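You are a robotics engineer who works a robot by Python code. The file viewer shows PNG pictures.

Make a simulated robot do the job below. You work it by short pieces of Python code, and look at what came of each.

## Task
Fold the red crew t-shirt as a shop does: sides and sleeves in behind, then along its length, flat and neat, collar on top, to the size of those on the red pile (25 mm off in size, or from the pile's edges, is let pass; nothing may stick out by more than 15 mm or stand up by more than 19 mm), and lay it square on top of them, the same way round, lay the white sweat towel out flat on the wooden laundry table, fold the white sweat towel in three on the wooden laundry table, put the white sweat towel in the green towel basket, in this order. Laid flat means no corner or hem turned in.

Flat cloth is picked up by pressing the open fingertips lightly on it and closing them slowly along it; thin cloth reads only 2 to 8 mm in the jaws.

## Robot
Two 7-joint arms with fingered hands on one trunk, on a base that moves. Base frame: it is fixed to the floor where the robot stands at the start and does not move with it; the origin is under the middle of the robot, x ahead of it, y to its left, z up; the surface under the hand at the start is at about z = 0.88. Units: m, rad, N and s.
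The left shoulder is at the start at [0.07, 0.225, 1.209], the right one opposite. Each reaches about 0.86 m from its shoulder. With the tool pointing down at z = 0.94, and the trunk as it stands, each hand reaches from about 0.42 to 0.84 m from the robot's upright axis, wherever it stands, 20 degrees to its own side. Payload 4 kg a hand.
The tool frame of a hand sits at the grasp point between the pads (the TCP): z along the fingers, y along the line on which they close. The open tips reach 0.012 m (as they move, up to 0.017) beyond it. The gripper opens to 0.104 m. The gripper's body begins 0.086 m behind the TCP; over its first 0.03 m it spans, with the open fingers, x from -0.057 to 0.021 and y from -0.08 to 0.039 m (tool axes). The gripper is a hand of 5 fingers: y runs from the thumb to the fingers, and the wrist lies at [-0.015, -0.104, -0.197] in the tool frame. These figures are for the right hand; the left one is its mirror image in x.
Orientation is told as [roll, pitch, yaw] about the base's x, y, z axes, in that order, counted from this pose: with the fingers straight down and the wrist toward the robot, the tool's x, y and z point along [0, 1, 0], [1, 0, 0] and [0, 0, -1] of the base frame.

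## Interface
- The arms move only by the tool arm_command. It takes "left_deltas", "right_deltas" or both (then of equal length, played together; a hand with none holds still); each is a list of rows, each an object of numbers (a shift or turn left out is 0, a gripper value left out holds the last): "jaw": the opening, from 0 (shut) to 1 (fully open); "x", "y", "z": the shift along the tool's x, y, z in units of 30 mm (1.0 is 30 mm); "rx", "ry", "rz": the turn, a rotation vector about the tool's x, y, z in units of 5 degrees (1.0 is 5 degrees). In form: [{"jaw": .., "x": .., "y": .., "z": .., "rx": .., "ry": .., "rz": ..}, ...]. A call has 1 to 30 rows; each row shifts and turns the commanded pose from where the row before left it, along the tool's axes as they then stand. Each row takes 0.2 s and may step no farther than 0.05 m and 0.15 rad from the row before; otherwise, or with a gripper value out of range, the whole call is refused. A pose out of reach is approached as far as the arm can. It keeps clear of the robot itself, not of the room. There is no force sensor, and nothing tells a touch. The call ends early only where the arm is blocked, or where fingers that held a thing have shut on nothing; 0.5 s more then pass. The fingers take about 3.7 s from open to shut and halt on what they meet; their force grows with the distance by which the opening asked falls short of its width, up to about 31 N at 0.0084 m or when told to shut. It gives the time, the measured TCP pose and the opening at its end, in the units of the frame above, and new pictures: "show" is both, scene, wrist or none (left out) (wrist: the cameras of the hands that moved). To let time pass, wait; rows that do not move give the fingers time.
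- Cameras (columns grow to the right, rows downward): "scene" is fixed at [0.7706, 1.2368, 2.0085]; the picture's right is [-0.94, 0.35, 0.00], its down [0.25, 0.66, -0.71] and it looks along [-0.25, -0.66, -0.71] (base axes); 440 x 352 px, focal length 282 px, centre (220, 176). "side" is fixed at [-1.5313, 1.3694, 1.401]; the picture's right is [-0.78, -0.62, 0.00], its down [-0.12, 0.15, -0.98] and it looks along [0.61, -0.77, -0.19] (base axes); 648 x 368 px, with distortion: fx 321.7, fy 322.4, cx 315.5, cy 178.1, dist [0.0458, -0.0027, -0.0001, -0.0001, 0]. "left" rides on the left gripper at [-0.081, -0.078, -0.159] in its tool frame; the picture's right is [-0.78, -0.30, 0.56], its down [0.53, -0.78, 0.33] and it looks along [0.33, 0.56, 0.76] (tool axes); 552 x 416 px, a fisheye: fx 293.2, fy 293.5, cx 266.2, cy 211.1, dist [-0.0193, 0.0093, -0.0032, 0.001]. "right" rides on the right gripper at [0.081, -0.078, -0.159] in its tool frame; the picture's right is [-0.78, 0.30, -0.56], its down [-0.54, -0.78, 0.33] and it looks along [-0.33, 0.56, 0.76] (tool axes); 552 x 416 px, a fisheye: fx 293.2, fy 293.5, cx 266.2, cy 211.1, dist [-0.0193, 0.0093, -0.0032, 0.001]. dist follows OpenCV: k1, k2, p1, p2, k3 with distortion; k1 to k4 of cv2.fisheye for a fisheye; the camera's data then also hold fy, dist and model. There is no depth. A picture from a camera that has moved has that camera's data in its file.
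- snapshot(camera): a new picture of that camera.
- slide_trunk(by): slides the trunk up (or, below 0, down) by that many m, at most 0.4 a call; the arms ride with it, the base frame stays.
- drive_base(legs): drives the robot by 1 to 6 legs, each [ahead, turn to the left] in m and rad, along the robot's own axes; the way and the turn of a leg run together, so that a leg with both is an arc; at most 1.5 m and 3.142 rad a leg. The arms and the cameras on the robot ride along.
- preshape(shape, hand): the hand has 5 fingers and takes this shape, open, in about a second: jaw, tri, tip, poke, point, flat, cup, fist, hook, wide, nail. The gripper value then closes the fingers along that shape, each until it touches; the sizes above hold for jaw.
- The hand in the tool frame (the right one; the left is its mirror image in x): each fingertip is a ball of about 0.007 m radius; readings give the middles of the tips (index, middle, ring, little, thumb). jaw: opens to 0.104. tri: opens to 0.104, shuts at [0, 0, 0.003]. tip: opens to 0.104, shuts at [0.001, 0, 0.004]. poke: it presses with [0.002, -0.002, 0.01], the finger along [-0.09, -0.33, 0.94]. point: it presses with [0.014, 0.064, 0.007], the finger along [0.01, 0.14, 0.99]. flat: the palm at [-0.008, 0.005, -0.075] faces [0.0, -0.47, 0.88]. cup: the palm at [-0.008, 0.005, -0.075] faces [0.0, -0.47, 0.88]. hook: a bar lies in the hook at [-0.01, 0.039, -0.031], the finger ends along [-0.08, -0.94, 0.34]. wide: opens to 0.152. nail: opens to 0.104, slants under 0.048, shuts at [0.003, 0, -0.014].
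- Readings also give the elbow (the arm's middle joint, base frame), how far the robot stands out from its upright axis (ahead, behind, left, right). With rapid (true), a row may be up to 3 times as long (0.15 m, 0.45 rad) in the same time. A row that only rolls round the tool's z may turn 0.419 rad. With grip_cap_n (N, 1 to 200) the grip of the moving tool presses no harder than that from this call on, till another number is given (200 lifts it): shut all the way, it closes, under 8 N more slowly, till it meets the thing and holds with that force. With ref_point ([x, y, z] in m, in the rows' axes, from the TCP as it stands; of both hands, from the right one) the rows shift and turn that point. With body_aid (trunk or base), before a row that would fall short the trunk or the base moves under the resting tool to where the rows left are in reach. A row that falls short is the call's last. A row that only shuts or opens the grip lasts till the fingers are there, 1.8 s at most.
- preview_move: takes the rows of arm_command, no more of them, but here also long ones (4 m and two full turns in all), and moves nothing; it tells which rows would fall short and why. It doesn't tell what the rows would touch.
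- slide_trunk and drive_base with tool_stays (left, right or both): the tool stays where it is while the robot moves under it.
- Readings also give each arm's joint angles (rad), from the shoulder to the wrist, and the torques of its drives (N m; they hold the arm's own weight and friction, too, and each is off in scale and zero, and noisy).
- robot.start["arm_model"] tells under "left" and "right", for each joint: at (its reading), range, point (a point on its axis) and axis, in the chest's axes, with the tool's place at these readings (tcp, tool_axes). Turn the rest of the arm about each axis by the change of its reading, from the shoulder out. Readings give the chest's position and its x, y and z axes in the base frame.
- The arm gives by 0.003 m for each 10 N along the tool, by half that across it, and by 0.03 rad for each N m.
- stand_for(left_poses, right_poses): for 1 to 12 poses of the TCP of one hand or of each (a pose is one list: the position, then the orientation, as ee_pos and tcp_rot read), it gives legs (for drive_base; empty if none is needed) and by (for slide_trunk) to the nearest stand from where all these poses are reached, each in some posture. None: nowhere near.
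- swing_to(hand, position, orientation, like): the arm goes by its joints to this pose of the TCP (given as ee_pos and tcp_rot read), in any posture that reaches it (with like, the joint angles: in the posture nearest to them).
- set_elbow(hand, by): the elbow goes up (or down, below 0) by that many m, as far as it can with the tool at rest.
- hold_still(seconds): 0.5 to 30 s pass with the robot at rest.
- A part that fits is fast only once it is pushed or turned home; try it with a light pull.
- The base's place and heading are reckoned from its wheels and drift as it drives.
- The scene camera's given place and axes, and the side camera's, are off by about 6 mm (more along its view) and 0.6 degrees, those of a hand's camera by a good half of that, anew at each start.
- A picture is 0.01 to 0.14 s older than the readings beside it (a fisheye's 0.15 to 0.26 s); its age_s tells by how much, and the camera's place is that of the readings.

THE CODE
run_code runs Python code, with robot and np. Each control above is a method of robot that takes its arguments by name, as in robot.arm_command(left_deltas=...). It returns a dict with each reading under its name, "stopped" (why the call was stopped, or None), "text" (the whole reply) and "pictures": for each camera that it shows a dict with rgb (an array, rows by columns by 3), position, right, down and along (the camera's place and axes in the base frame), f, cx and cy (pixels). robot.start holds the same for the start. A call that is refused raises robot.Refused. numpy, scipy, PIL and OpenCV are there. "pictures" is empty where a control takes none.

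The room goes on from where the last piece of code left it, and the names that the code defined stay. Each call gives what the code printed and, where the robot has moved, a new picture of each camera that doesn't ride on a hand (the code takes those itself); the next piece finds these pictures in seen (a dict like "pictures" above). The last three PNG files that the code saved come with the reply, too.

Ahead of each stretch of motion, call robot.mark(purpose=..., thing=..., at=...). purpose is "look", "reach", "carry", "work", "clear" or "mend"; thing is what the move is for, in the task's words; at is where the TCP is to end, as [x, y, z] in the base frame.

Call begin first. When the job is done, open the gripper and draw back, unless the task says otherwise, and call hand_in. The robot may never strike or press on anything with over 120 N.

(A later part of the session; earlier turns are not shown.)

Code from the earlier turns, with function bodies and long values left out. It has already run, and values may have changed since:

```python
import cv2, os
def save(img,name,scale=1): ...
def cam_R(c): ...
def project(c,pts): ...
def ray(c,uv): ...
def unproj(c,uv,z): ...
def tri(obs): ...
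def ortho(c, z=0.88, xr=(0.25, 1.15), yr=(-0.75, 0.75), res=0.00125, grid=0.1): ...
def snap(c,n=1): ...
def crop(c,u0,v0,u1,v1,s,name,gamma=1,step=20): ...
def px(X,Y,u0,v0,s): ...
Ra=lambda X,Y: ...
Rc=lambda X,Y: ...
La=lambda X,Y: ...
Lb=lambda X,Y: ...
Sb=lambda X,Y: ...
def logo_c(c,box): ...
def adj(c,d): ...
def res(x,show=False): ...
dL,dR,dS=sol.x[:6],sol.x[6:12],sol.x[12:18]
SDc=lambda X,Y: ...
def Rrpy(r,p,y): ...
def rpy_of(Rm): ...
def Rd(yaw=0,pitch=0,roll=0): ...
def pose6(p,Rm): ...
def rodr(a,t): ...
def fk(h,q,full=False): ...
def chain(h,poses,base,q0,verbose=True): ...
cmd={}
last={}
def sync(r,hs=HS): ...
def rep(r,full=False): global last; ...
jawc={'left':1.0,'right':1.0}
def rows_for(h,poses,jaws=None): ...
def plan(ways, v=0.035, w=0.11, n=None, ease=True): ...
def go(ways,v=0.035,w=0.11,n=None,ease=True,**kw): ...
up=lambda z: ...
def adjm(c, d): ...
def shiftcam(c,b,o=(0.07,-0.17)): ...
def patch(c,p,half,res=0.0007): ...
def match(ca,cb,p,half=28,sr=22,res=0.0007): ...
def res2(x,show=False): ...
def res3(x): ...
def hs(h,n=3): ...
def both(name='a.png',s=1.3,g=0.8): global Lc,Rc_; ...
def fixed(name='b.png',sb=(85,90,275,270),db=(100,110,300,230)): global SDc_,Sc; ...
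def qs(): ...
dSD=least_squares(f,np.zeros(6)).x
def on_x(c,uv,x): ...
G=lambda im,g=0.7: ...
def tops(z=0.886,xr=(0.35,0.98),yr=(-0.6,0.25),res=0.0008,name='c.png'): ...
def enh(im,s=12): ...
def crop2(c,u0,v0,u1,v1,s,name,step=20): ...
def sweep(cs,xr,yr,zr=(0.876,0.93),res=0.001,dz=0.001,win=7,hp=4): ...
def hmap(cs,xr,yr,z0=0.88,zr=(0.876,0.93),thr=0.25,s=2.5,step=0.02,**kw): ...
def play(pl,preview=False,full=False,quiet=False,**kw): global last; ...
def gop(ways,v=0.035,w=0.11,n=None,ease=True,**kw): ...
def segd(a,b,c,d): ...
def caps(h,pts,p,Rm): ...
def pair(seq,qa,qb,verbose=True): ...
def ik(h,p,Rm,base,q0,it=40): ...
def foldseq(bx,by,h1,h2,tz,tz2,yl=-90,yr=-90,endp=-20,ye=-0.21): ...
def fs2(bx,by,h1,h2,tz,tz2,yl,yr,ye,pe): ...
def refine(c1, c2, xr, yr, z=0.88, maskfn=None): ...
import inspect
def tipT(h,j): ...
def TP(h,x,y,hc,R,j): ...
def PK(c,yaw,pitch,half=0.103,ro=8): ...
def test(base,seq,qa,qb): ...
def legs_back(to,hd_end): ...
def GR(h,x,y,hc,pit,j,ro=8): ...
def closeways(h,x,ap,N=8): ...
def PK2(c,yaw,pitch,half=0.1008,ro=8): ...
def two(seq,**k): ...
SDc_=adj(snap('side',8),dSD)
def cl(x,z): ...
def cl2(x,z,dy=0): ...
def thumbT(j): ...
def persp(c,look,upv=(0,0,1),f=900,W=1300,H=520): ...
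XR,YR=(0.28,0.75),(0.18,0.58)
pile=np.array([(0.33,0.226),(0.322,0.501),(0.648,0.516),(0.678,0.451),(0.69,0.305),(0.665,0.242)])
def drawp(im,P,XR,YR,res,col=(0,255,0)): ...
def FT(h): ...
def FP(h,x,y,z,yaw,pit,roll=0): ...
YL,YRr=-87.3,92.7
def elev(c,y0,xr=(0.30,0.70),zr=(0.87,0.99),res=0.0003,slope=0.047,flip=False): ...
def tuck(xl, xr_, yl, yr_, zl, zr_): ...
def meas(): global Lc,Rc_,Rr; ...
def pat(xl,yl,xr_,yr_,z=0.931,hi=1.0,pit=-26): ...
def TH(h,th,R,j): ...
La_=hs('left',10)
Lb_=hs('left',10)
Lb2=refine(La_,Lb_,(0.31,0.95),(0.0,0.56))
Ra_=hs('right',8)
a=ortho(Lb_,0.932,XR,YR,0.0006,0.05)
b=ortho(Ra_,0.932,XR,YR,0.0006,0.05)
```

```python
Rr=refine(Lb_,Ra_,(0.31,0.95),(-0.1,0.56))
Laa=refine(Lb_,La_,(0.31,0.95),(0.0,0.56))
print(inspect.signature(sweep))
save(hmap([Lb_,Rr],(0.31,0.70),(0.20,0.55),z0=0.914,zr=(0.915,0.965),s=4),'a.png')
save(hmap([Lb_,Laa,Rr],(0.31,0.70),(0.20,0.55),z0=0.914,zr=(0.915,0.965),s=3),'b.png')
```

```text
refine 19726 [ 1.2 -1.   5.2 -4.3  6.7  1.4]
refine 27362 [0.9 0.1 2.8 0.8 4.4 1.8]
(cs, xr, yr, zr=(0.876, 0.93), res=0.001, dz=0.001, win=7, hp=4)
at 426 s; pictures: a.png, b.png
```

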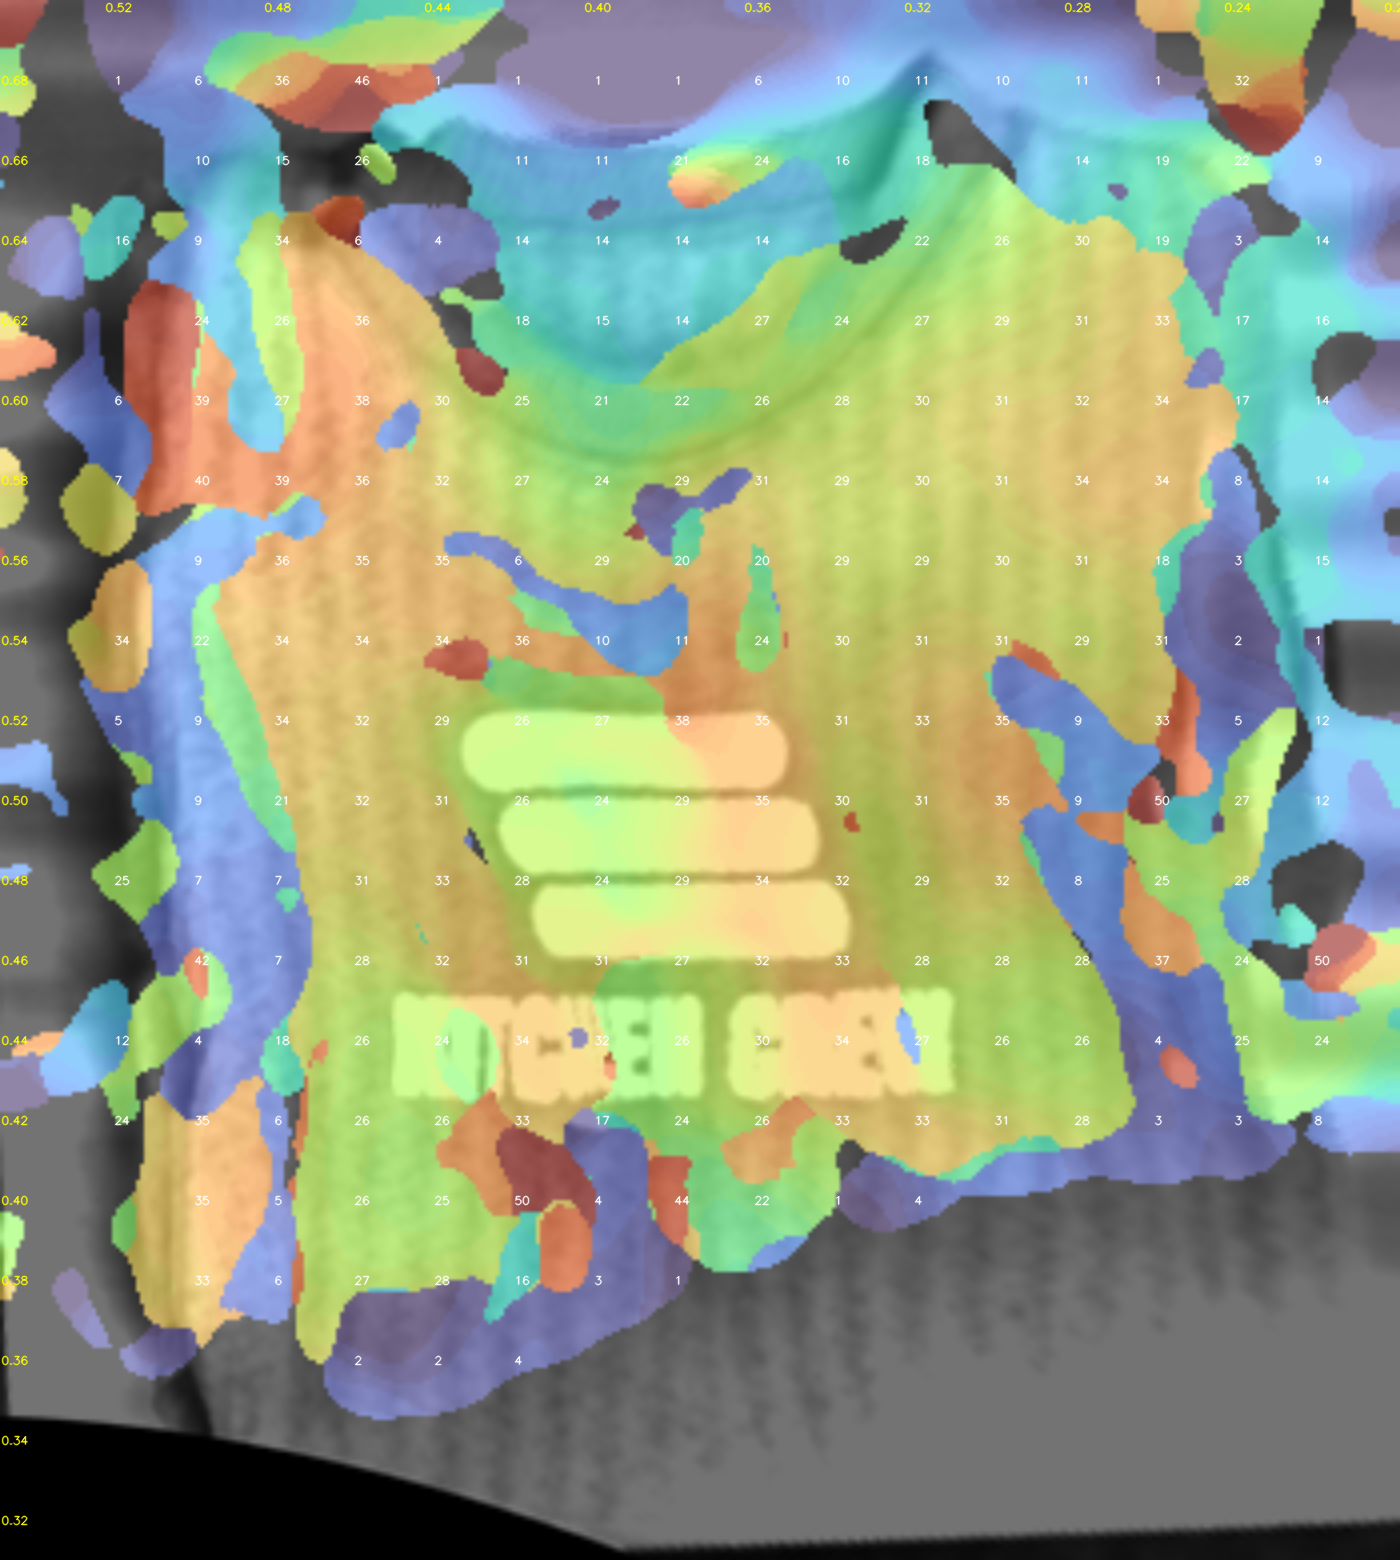

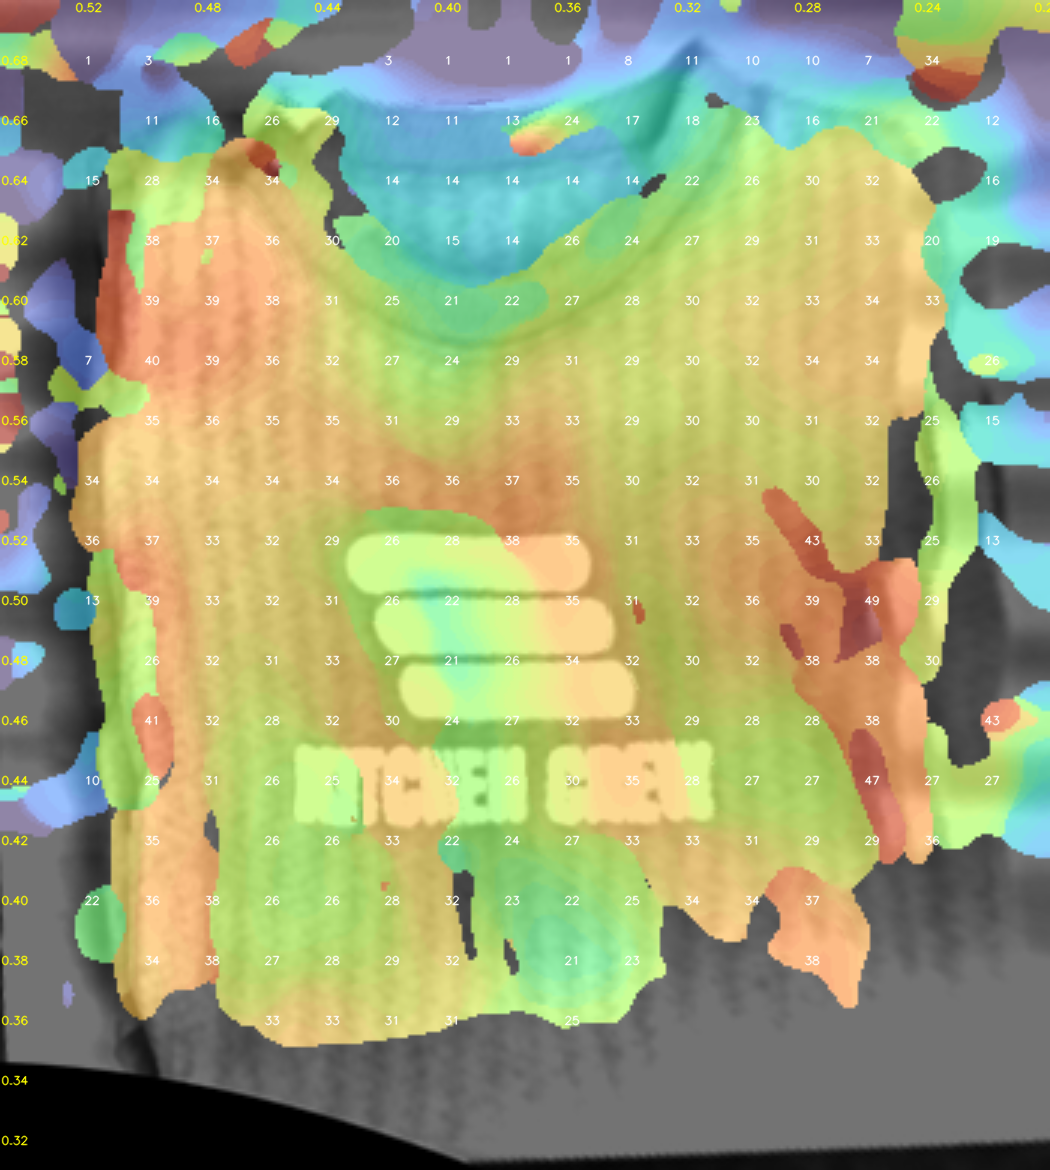

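```python
R_before=hs('right',8)
robot.mark(purpose='work',thing='red crew t-shirt',at=[0.575,0.55,0.87])
r=gop({'left':[FP('left',0.60,0.455,1.0,-78,-15),FP('left',0.597,0.462,0.955,-84,-25)]})
r=gop({'left':[FP('left',0.597,0.462,0.927,-84,-26)]},v=0.01,full=True)
r=robot.hold_still(seconds=3); sync(r); jawc['left']=1.0; jawc['right']=0.4
r=gop({'left':[FP('left',0.597,0.462,0.975,-84,-24),FP('left',0.52,0.47,1.0,YL,-24)]})
R_after=hs('right',8)
def sil(c,us):
    im=c['rgb'].astype(float); red=(im[...,0]-im[...,1])/(im[...,0]+im[...,1]+1)
    out=[]
    for u in us:
        col=red[:,u-1:u+2].mean(1); v=150
        while v>5 and col[v]>0.25: v-=1
        out.append(v+(0.25-col[v])/(col[v+1]-col[v]+1e-9))
    return np.round(out,1)
us=list(range(150,236,8))
print(us); print(sil(R_before,us)); print(sil(R_after,us))
a=cv2.resize(np.clip(R_before['rgb'][30:170,0:260],0,255).astype(np.uint8),None,fx=4,fy=4,interpolation=cv2.INTER_CUBIC); b=cv2.resize(np.clip(R_after['rgb'][30:170,0:260],0,255).astype(np.uint8),None,fx=4,fy=4,interpolation=cv2.INTER_CUBIC)
save(np.concatenate([a,b],0),'a.png')
```

```text
8 rows: every row is in reach
t 428.7 stopped None base [-0.0135, 0.3482, 0.042] chest z 1.2986
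  l [0.5767 0.5493 0.8927] [  0.1 -25.3 -83.8] w 0.0 err mm [-0.1  0.4 -0. ] deg [-0.3 -0.1  0.2]
  r [0.6192 0.2695 1.0722] [-0.1  5.  65.6] w 0.0413 err mm [-0.8 -0.5  0.2] deg [-0.  -0.1 -0.4]
5 rows: every row is in reach
t 430.2 stopped None base [-0.0135, 0.3482, 0.042] chest z 1.2987
  l [0.5767 0.5472 0.8676] [  0.2 -27.  -83.9] w 0.0 err mm [-0.2 -0.7  4.4] deg [-1.  -0.3  0.2]
     q [0.925, 0.471, -1.121, 0.593, 2.334, -1.276, -1.881] tq [11.17, 3.72, 2.25, 0.81, -0.51, 0.06, -0.14]
     tips [[-0.0122, 0.0965, -0.0261], [0.0091, 0.1078, -0.0211], [0.0331, 0.0982, -0.0258], [0.0547, 0.0757, -0.0367], [-0.0405, 0.0564, -0.047]]
  r [0.6185 0.2694 1.0726] [-0.1  5.  65.6] w 0.0413 err mm [-1.5 -0.6  0.6] deg [-0.  -0.1 -0.4]
     q [1.52, 0.571, -1.553, 1.309, 1.752, -1.031, -0.426] tq [18.73, -0.82, 8.4, 0.45, 0.2, 0.62, 0.04]
     tips [[0.0061, 0.0272, 0.0042], [-0.0108, 0.0264, 0.0042], [-0.0268, 0.028, -0.0004], [-0.0433, 0.0304, -0.0125], [-0.0016, -0.0292, 0.0035]]
6 rows: every row is in reach
t 435.1 stopped None base [-0.0135, 0.3482, 0.042] chest z 1.2996
  l [0.5048 0.5594 0.9342] [ -0.3 -22.7 -87. ] w 0.0959 err mm [ 0.   0.4 -5.1] deg [1.3 0.3 0.2]
  r [0.6193 0.2695 1.0723] [-0.1  5.  65.6] w 0.0413 err mm [ 1.   0.3 -0.5] deg [-0.1  0.  -0. ]
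[150, 158, 166, 174, 182, 190, 198, 206, 214, 222, 230]
[ 69.6  72.3  75.2  78.6  82.2  82.9  83.4  86.6  91.1  96.2 104.5]
[ 74.2  74.7  77.2  79.1  81.9  83.4  85.   87.6  91.7  97.5 107.6]
at 435 s; pictures: scene, side, a.png
```

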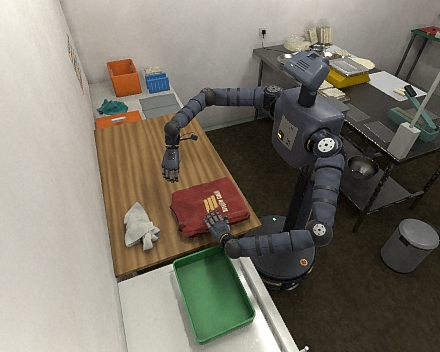

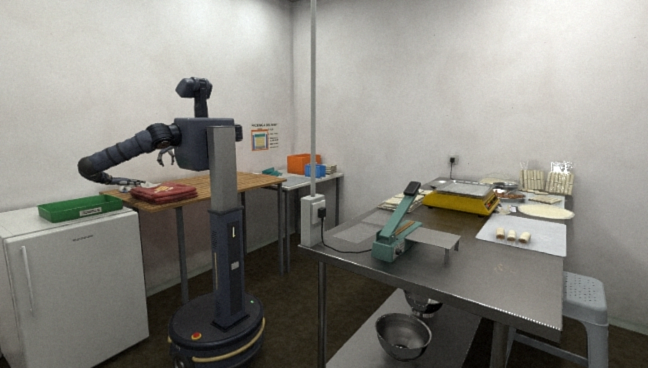

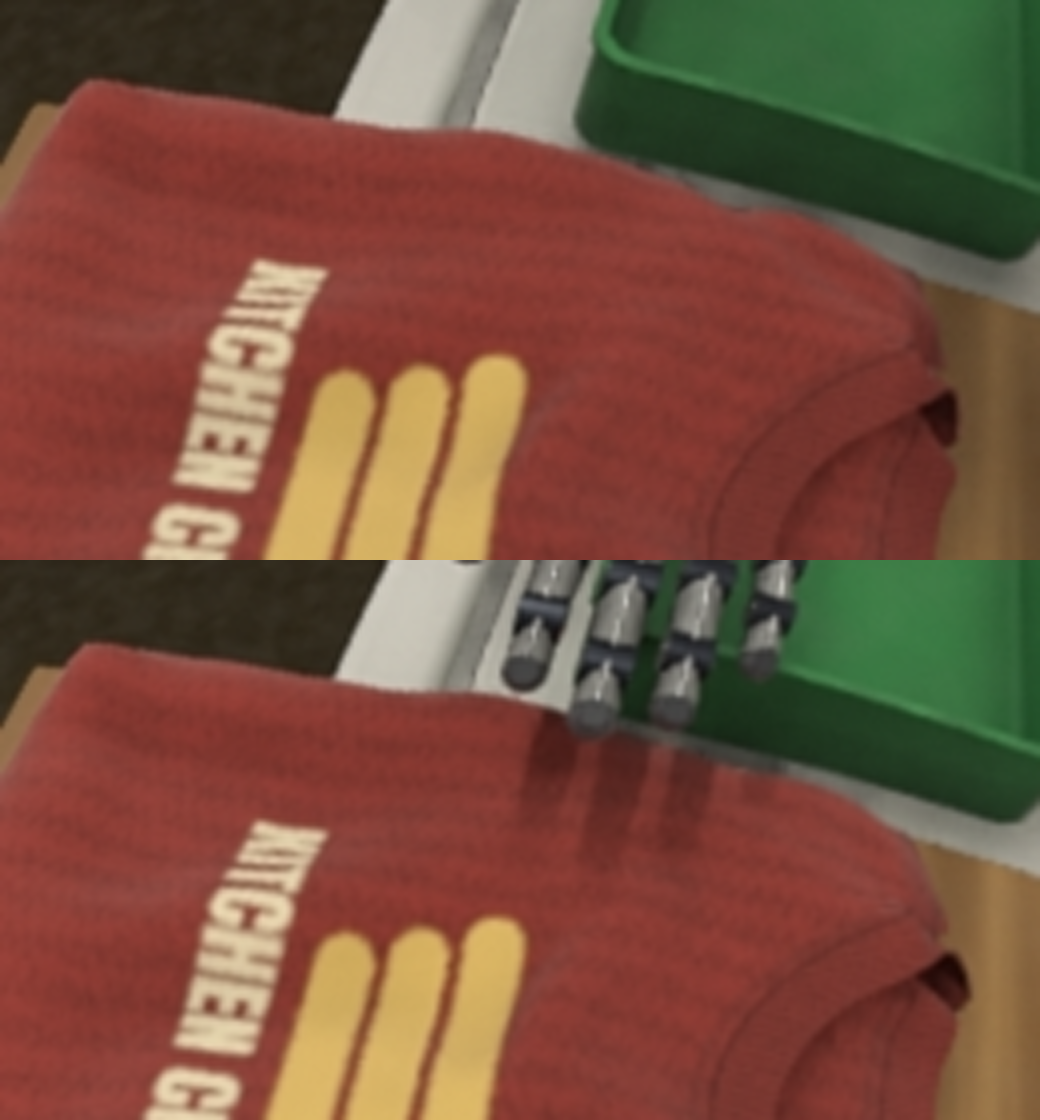

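```python
sync(last); jawc['left']=1.0; jawc['right']=0.4
robot.mark(purpose='reach',thing='white sweat towel',at=[0.76,0.16,1.08])
r=gop({'left':[(np.array([0.56,0.61,1.02]),Rd(-65,-15,0),1.0),(np.array([0.635,0.65,1.09]),Rd(-25,-12,0),1.0)],
       'right':[(np.array([0.61,0.28,1.08]),Rd(38,-3,0),0.4),(np.array([0.60,0.293,1.09]),Rd(5,-12,0),0.4)]},w=0.13)
r=robot.preshape(shape='jaw',hand='left'); sync(r); jawc['left']=1.0; jawc['right']=0.4
x,y,h=last['robot x, y, heading']
dx,dy=0.15-x,0.08-y; d=np.hypot(dx,dy); h1=np.arctan2(dy,dx)
r=robot.drive_base(legs=[[0,float(h1-h)],[float(d),0],[0,float(np.radians(15)-h1)]]); sync(r); jawc['left']=1.0; jawc['right']=0.4; rep(r,False)
both(); fixed(sb=(105,170,265,270),db=(100,150,220,220))
```

```text
12 rows: every row is in reach
t 438.1 stopped None base [-0.0135, 0.3482, 0.042] chest z 1.2948
  l [0.6367 0.6495 1.0902] [ -0.2 -12.  -25.4] w 0.0959 err mm [ 1.7 -0.5  0.2] deg [-0.1  0.1 -0.4]
  r [0.6001 0.2926 1.0897] [  0.2 -12.    5.1] w 0.0413 err mm [ 0.1 -0.4 -0.3] deg [0.2 0.  0.1]
t 447.5 stopped stopped in leg 2: the robot was blocked (the scanner: something stands in the base's way); the commanded pose is now the measured one base [0.0451, 0.2538, -1.022] chest z 1.2948
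  l [ 0.6212 -0.1682  1.0897] [ -0.2 -12.  -86.2] w 0.0971 err mm [0. 0. 0.] deg [0. 0. 0.]
  r [ 0.2912 -0.3084  1.09  ] [  0.2 -12.  -56. ] w 0.0413 err mm [0. 0. 0.] deg [0. 0. 0.]
at 449 s; pictures: scene, side, a.png, b.png
```

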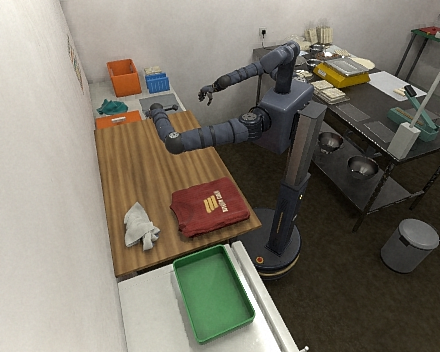

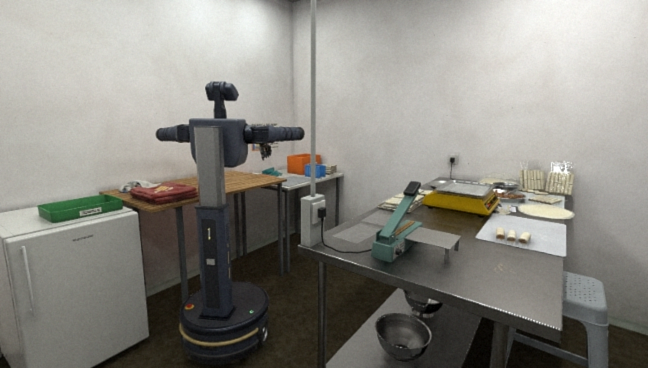

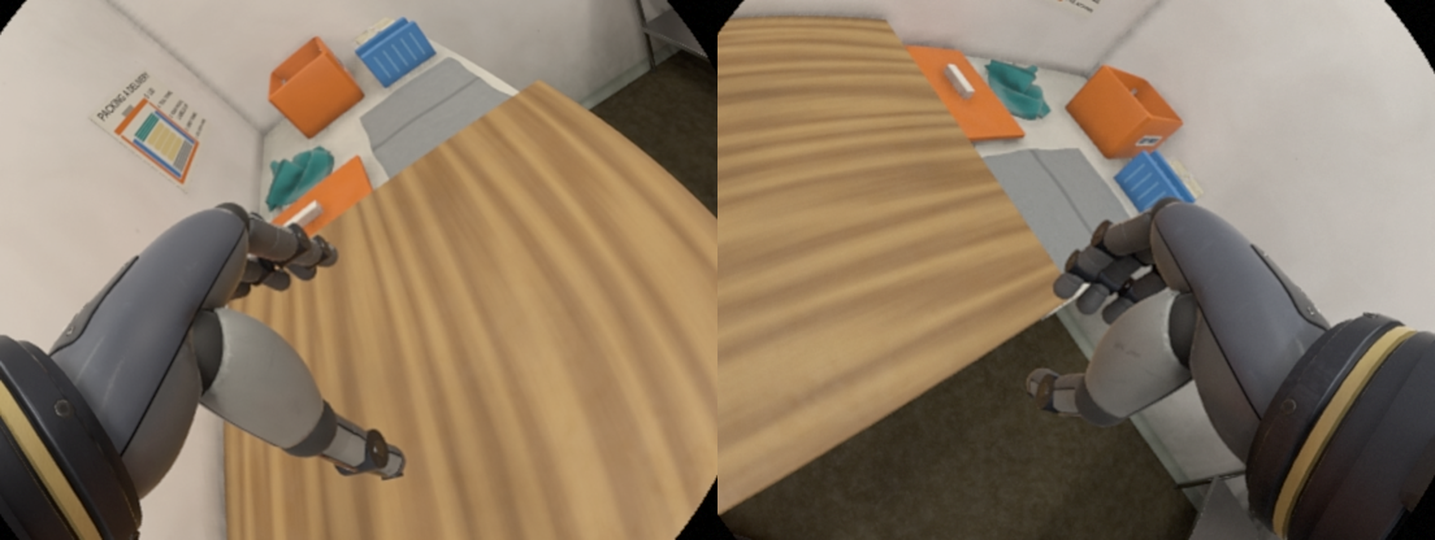

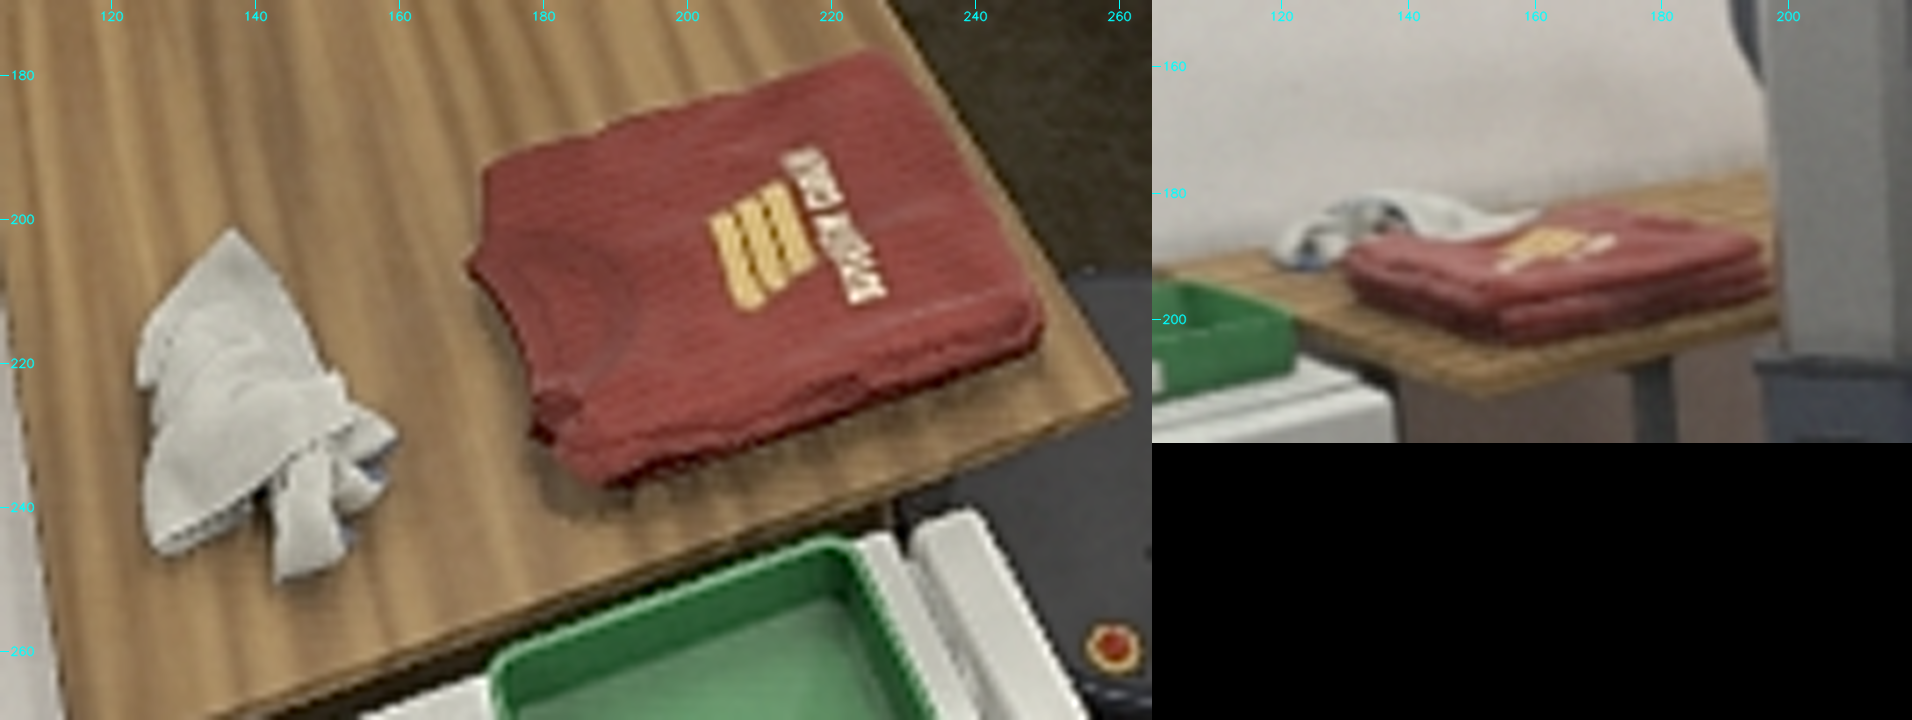

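```python
print(last['text'][:300])
crop(SDc_,150,190,320,368,5,'a.png',gamma=0.7)
for uv in [(187,327),(185,328),(189,326)]:
    print(uv,np.round(unproj(SDc_,uv,0.0)[0],3))
for uv in [(178.5,210),(182,210),(176,210)]:
    print(uv,np.round(unproj(SDc_,uv,0.83)[0],3))
P=np.array([[0.34,0.39,z] for z in (0,0.4,0.83)]+[[0.33,0.33,z] for z in (0,0.4,0.83)]+[[0.36,0.45,z] for z in (0,0.4,0.83)])
print(np.round(project(SDc_,P),1))
S0d=adj(robot.start['pictures']['side'],dSD); crop(S0d,150,190,320,368,5,'b.png',gamma=0.7)
```

```text
time: 447.5
left_ee_pos: [0.6212, -0.1682, 1.0897]
left_tcp_rot: [-0.003, -0.209, -1.504]
left_width: 0.0971
left_shape: jaw
left_fingertips: [[-0.0055, 0.0567, 0.0036], [0.0104, 0.0587, 0.0048], [0.0279, 0.0602, 0.0], [0.0421, 0.0571, -0.0193], [0.0003, -0.0609, 0.0002]]
left_joint angles: [1.454, 
(187, 327) [0.352 0.371 0.   ]
(185, 328) [0.354 0.384 0.   ]
(189, 326) [0.351 0.357 0.   ]
(178.5, 210) [0.288 0.402 0.83 ]
(182, 210) [0.271 0.39  0.83 ]
(176, 210) [0.299 0.412 0.83 ]
[[185.3 329.3]
 [181.1 272.8]
 [175.9 208. ]
 [194.5 325.1]
 [190.7 269.7]
 [185.9 206.1]
 [174.9 332.9]
 [170.3 275.6]
 [164.5 209.7]]
at 449 s; pictures: a.png, b.png
```

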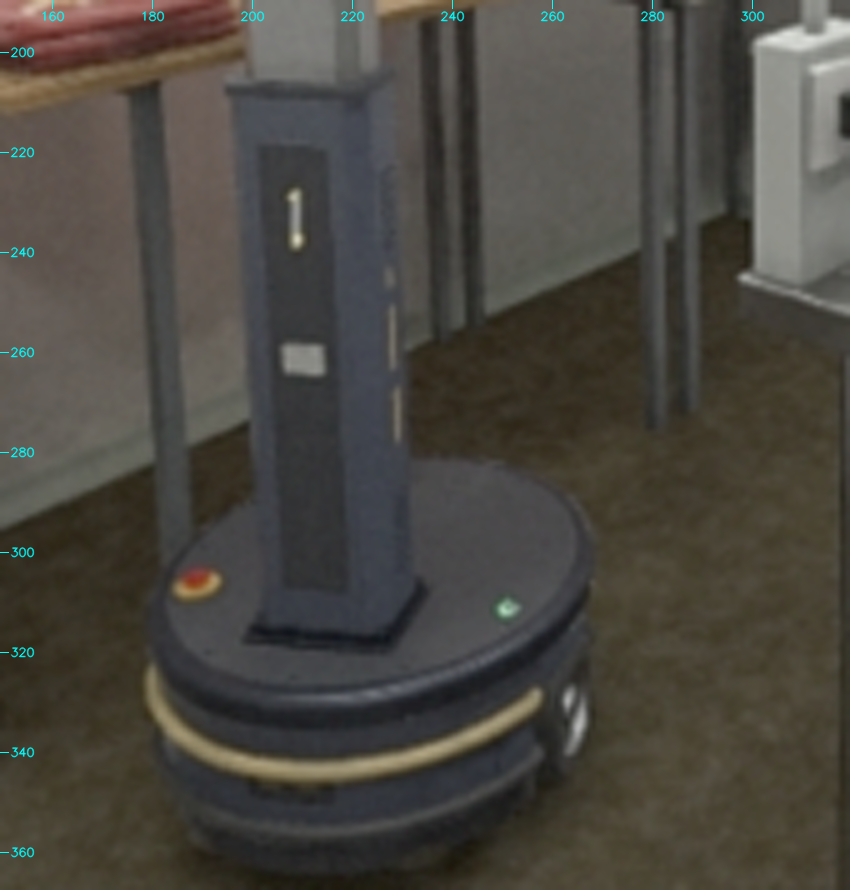

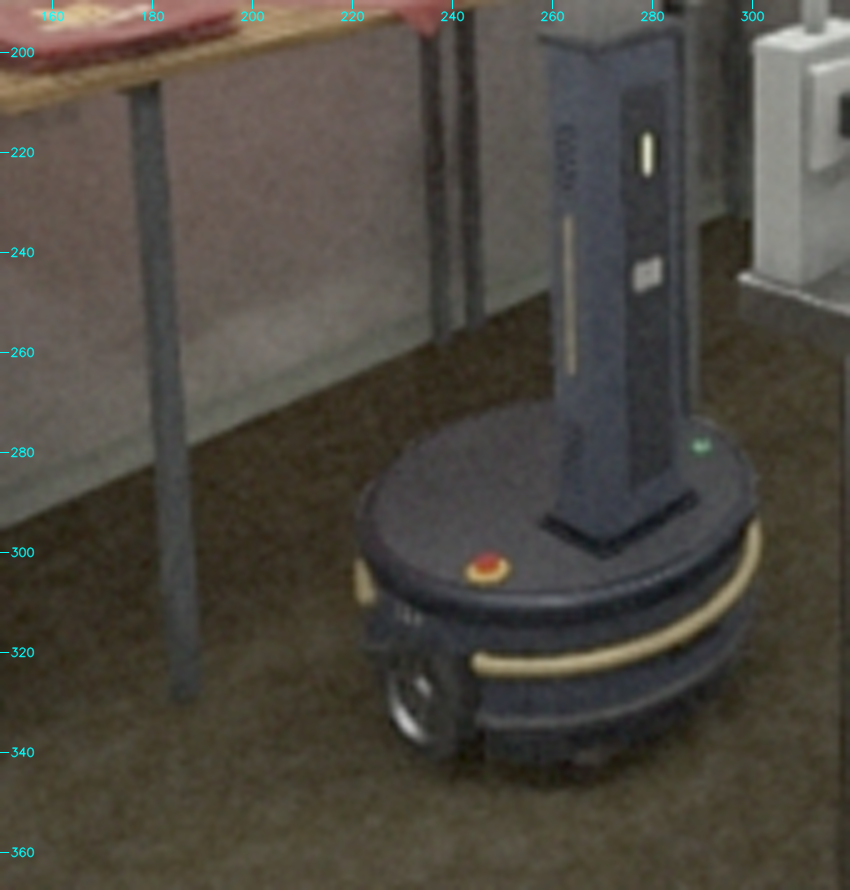

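```python
robot.mark(purpose='reach',thing='white sweat towel',at=[0.76,0.13,1.09])
r=robot.drive_base(legs=[[0,-0.45],[0.235,0.75],[0,1.0]]); sync(r); jawc['left']=1.0; jawc['right']=0.4; rep(r,False)
both()
```

```text
t 450.8 stopped stopped in leg 1: the robot was blocked (the scanner: something stands in the base's way); the commanded pose is now the measured one base [0.0451, 0.2538, -1.029] chest z 1.2948
  l [ 0.6181 -0.1725  1.0896] [ -0.2 -12.  -86.7] w 0.0971 err mm [0. 0. 0.] deg [0. 0. 0.]
  r [ 0.2871 -0.3102  1.09  ] [  0.2 -12.  -56.4] w 0.0413 err mm [0. 0. 0.] deg [0. 0. 0.]
at 451 s; pictures: scene, side, a.png
```

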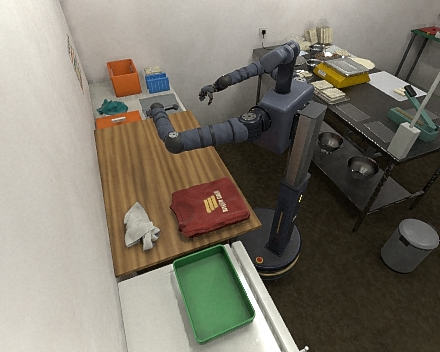

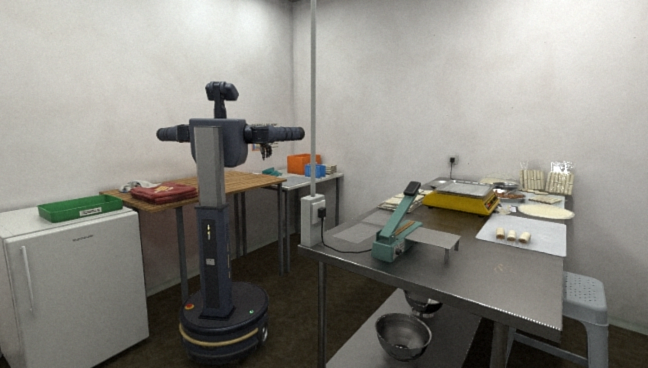

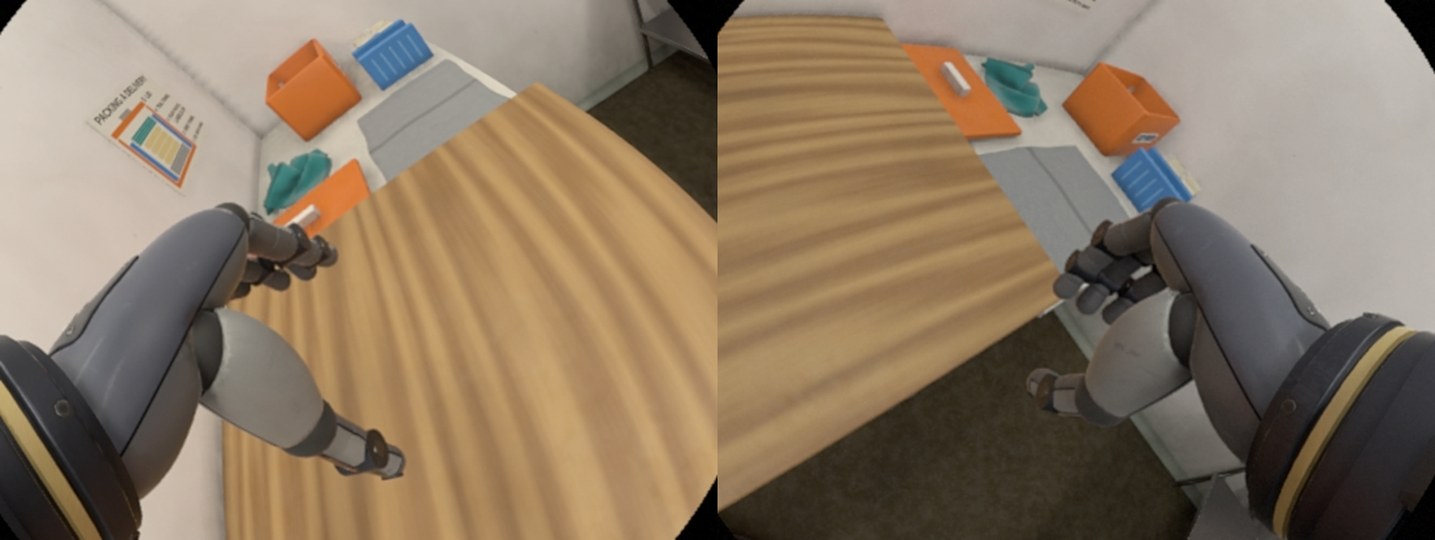

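```python
Sc=adj(snap('scene',4),dS); SDc_=adj(snap('side',4),dSD)
save(Sc['rgb'],'a.png',2.5); save(SDc_['rgb'],'b.png',2)
both('c.png')
print(last['stands out'])
```

```text
[0.74, 0.27, 0.56, 0.46]
at 455 s; pictures: a.png, b.png, c.png
```

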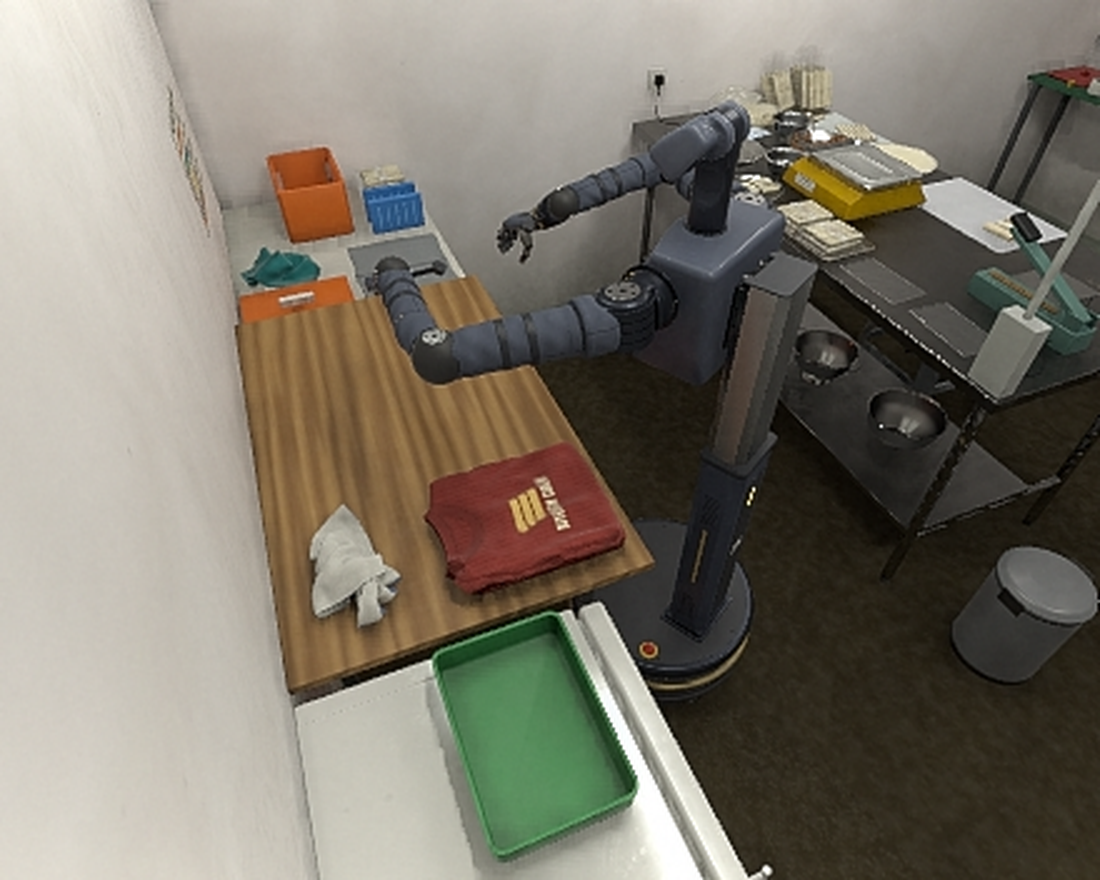

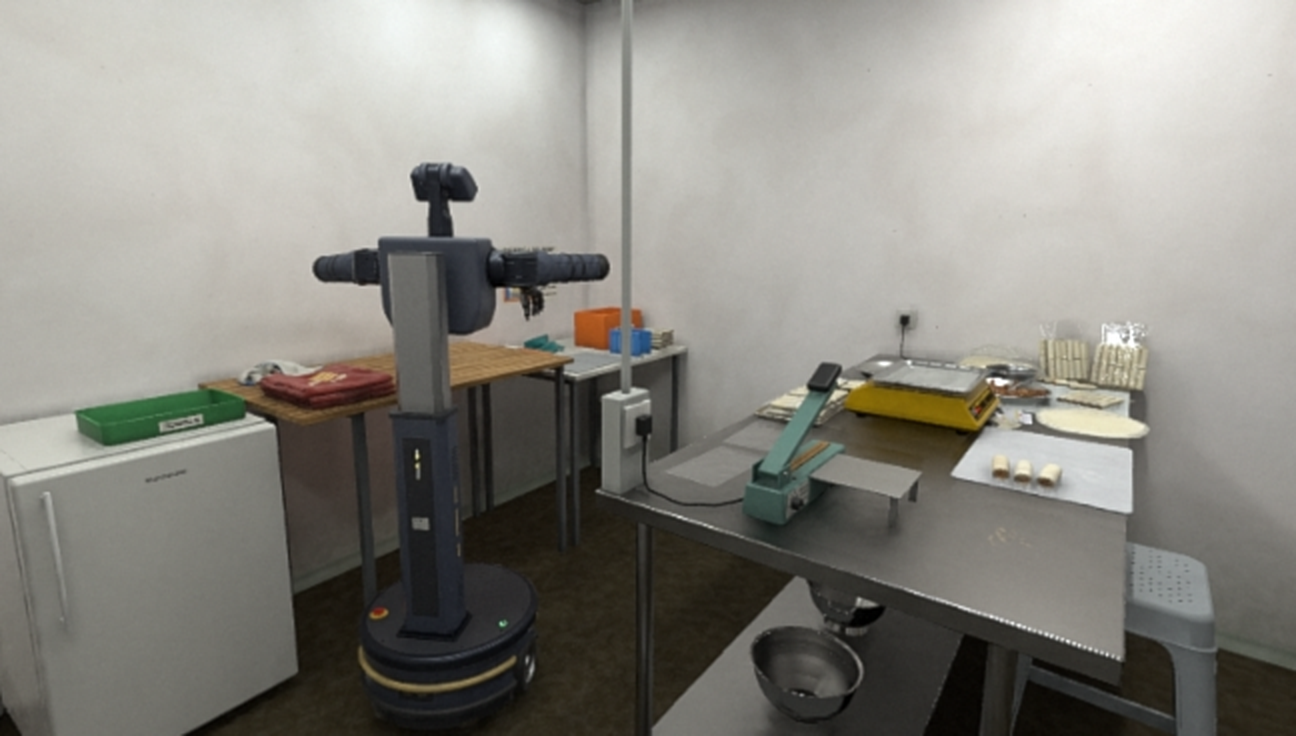

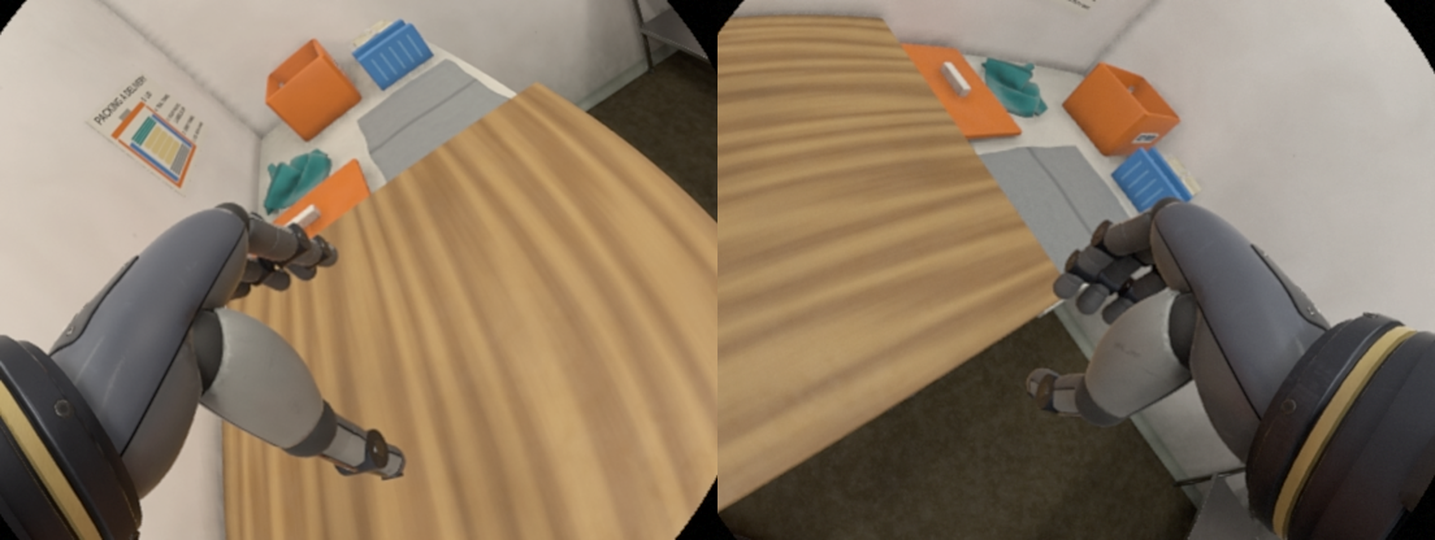

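```python
print(last['text'])
print(cmd, jawc)
crop(Sc,110,185,175,260,10,'a.png',1.0)
```

```text
time: 450.8
left_ee_pos: [0.6181, -0.1725, 1.0896]
left_tcp_rot: [-0.004, -0.209, -1.513]
left_width: 0.0971
left_shape: jaw
left_fingertips: [[-0.0055, 0.0567, 0.0036], [0.0104, 0.0587, 0.0048], [0.0279, 0.0602, 0.0], [0.0421, 0.0571, -0.0193], [0.0003, -0.0609, 0.0002]]
left_joint angles: [1.454, 0.998, -1.506, 1.536, 1.447, -0.682, 0.086]
left_joint torques: [13.31, 1.78, 8.7, 0.39, -0.04, 0.94, -0.03]
left_elbow: [0.604, 0.281, 1.273]
right_ee_pos: [0.2871, -0.3102, 1.09]
right_tcp_rot: [0.004, -0.209, -0.984]
right_width: 0.0413
right_shape: jaw
right_fingertips: [[0.0061, 0.0272, 0.0042], [-0.0108, 0.0264, 0.0042], [-0.0268, 0.028, -0.0004], [-0.0433, 0.0304, -0.0125], [0.0, -0.0295, 0.0029]]
right_joint angles: [1.557, 0.599, -1.656, 1.859, 0.689, -1.246, 1.401]
right_joint torques: [17.11, -0.89, 8.52, 0.22, -0.91, 0.2, 0.01]
right_elbow: [-0.11, -0.251, 1.289]
trunk travel left (down, up): [-0.79, 0.15]
robot x, y, heading: [0.0451, 0.2538, -1.029]
stands out: [0.74, 0.27, 0.56, 0.46]
chest position: [0.0467, 0.2552, 1.2948]
chest axes: [[0.5137, -0.858, -0.0002], [0.858, 0.5137, -0.0001], [0.0002, -0.0001, 1.0]]
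stopped in leg 1: the robot was blocked (the scanner: something stands in the base's way); the commanded pose is now the measured one
{'left': (array([ 0.6181, -0.1725,  1.0896]), array([[ 0.99837021,  0.05650714,  0.0079916 ],
       [ 0.05693515, -0.97660548, -0.20736472],
       [-0.00391295,  0.20748176, -0.97823106]])), 'right': (array([ 0.2871, -0.3102,  1.09  ]), array([[ 0.83225262,  0.54164707,  0.11821179],
       [ 0.55438277, -0.81459792, -0.17055781],
       [ 0.00391295,  0.20748176, -0.97823106]]))} {'left': 1.0, 'right': 0.4}
at 455 s; pictures: a.png
```

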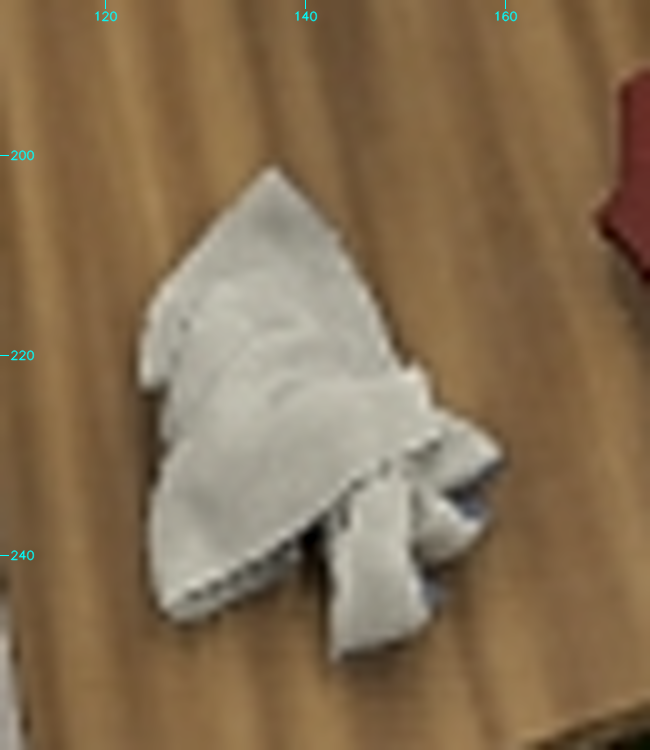

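```python
def simlegs(b,legs,n=20):
    x,y,h=b; P=[]
    for d,t in legs:
        for i in range(n):
            x+=d/n*np.cos(h+t/n/2); y+=d/n*np.sin(h+t/n/2); h+=t/n; P.append((x,y,h))
    return np.array(P)
legs=[[-0.16,0],[0.07,-0.542],[0.15,0],[0.232,1.833]]
P=simlegs(last['robot x, y, heading'],legs)
print(P[19::20].round(3), np.hypot(P[:,0]-0.345,P[:,1]-0.378).round(3)[::5])
```

```text
[[-0.037  0.391 -1.029]
 [-0.019  0.324 -1.571]
 [-0.019  0.174 -1.571]
 [ 0.14   0.052  0.262]] [0.326 0.335 0.349 0.366 0.381 0.373 0.368 0.367 0.369 0.377 0.389 0.403 0.422 0.438 0.435 0.414]
at 455 s; pictures: none, as the robot has not moved
```

```python
legs=[[-0.19,0],[0.07,-0.542],[0.165,0],[0.255,1.833]]
P=simlegs(last['robot x, y, heading'],legs); print(P[19::20].round(3))
robot.mark(purpose='reach',thing='white sweat towel',at=[0.70,0.49,1.09])
r=robot.drive_base(legs=legs); sync(r); rep(r); print(r['text'][-400:])
both('a.png')
```

```text
[[-0.053  0.417 -1.029]
 [-0.034  0.35  -1.571]
 [-0.034  0.185 -1.571]
 [ 0.141  0.051  0.262]]
t 463.0 stopped None base [0.1426, 0.0539, 0.258] chest z 1.2948
  l [0.7088 0.4859 1.0898] [ -0.2 -12.  -12.6] w 0.0971 err mm [0. 0. 0.] deg [0. 0. 0.]
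  r [0.7501 0.1302 1.0901] [  0.1 -12.   17.6] w 0.0413 err mm [0. 0. 0.] deg [0. 0. 0.]
861, 0.689, -1.248, 1.4]
right_joint torques: [16.42, -0.22, 8.29, 0.24, -0.94, 0.23, 0.0]
right_elbow: [0.584, -0.236, 1.288]
trunk travel left (down, up): [-0.79, 0.15]
robot x, y, heading: [0.1426, 0.0539, 0.258]
stands out: [0.74, 0.27, 0.56, 0.46]
chest position: [0.1405, 0.0543, 1.2948]
chest axes: [[0.966, 0.2585, -0.0001], [-0.2585, 0.966, -0.0007], [-0.0001, 0.0007, 1.0]]
cut short: leg 4
at 463 s; pictures: scene, side, a.png
```

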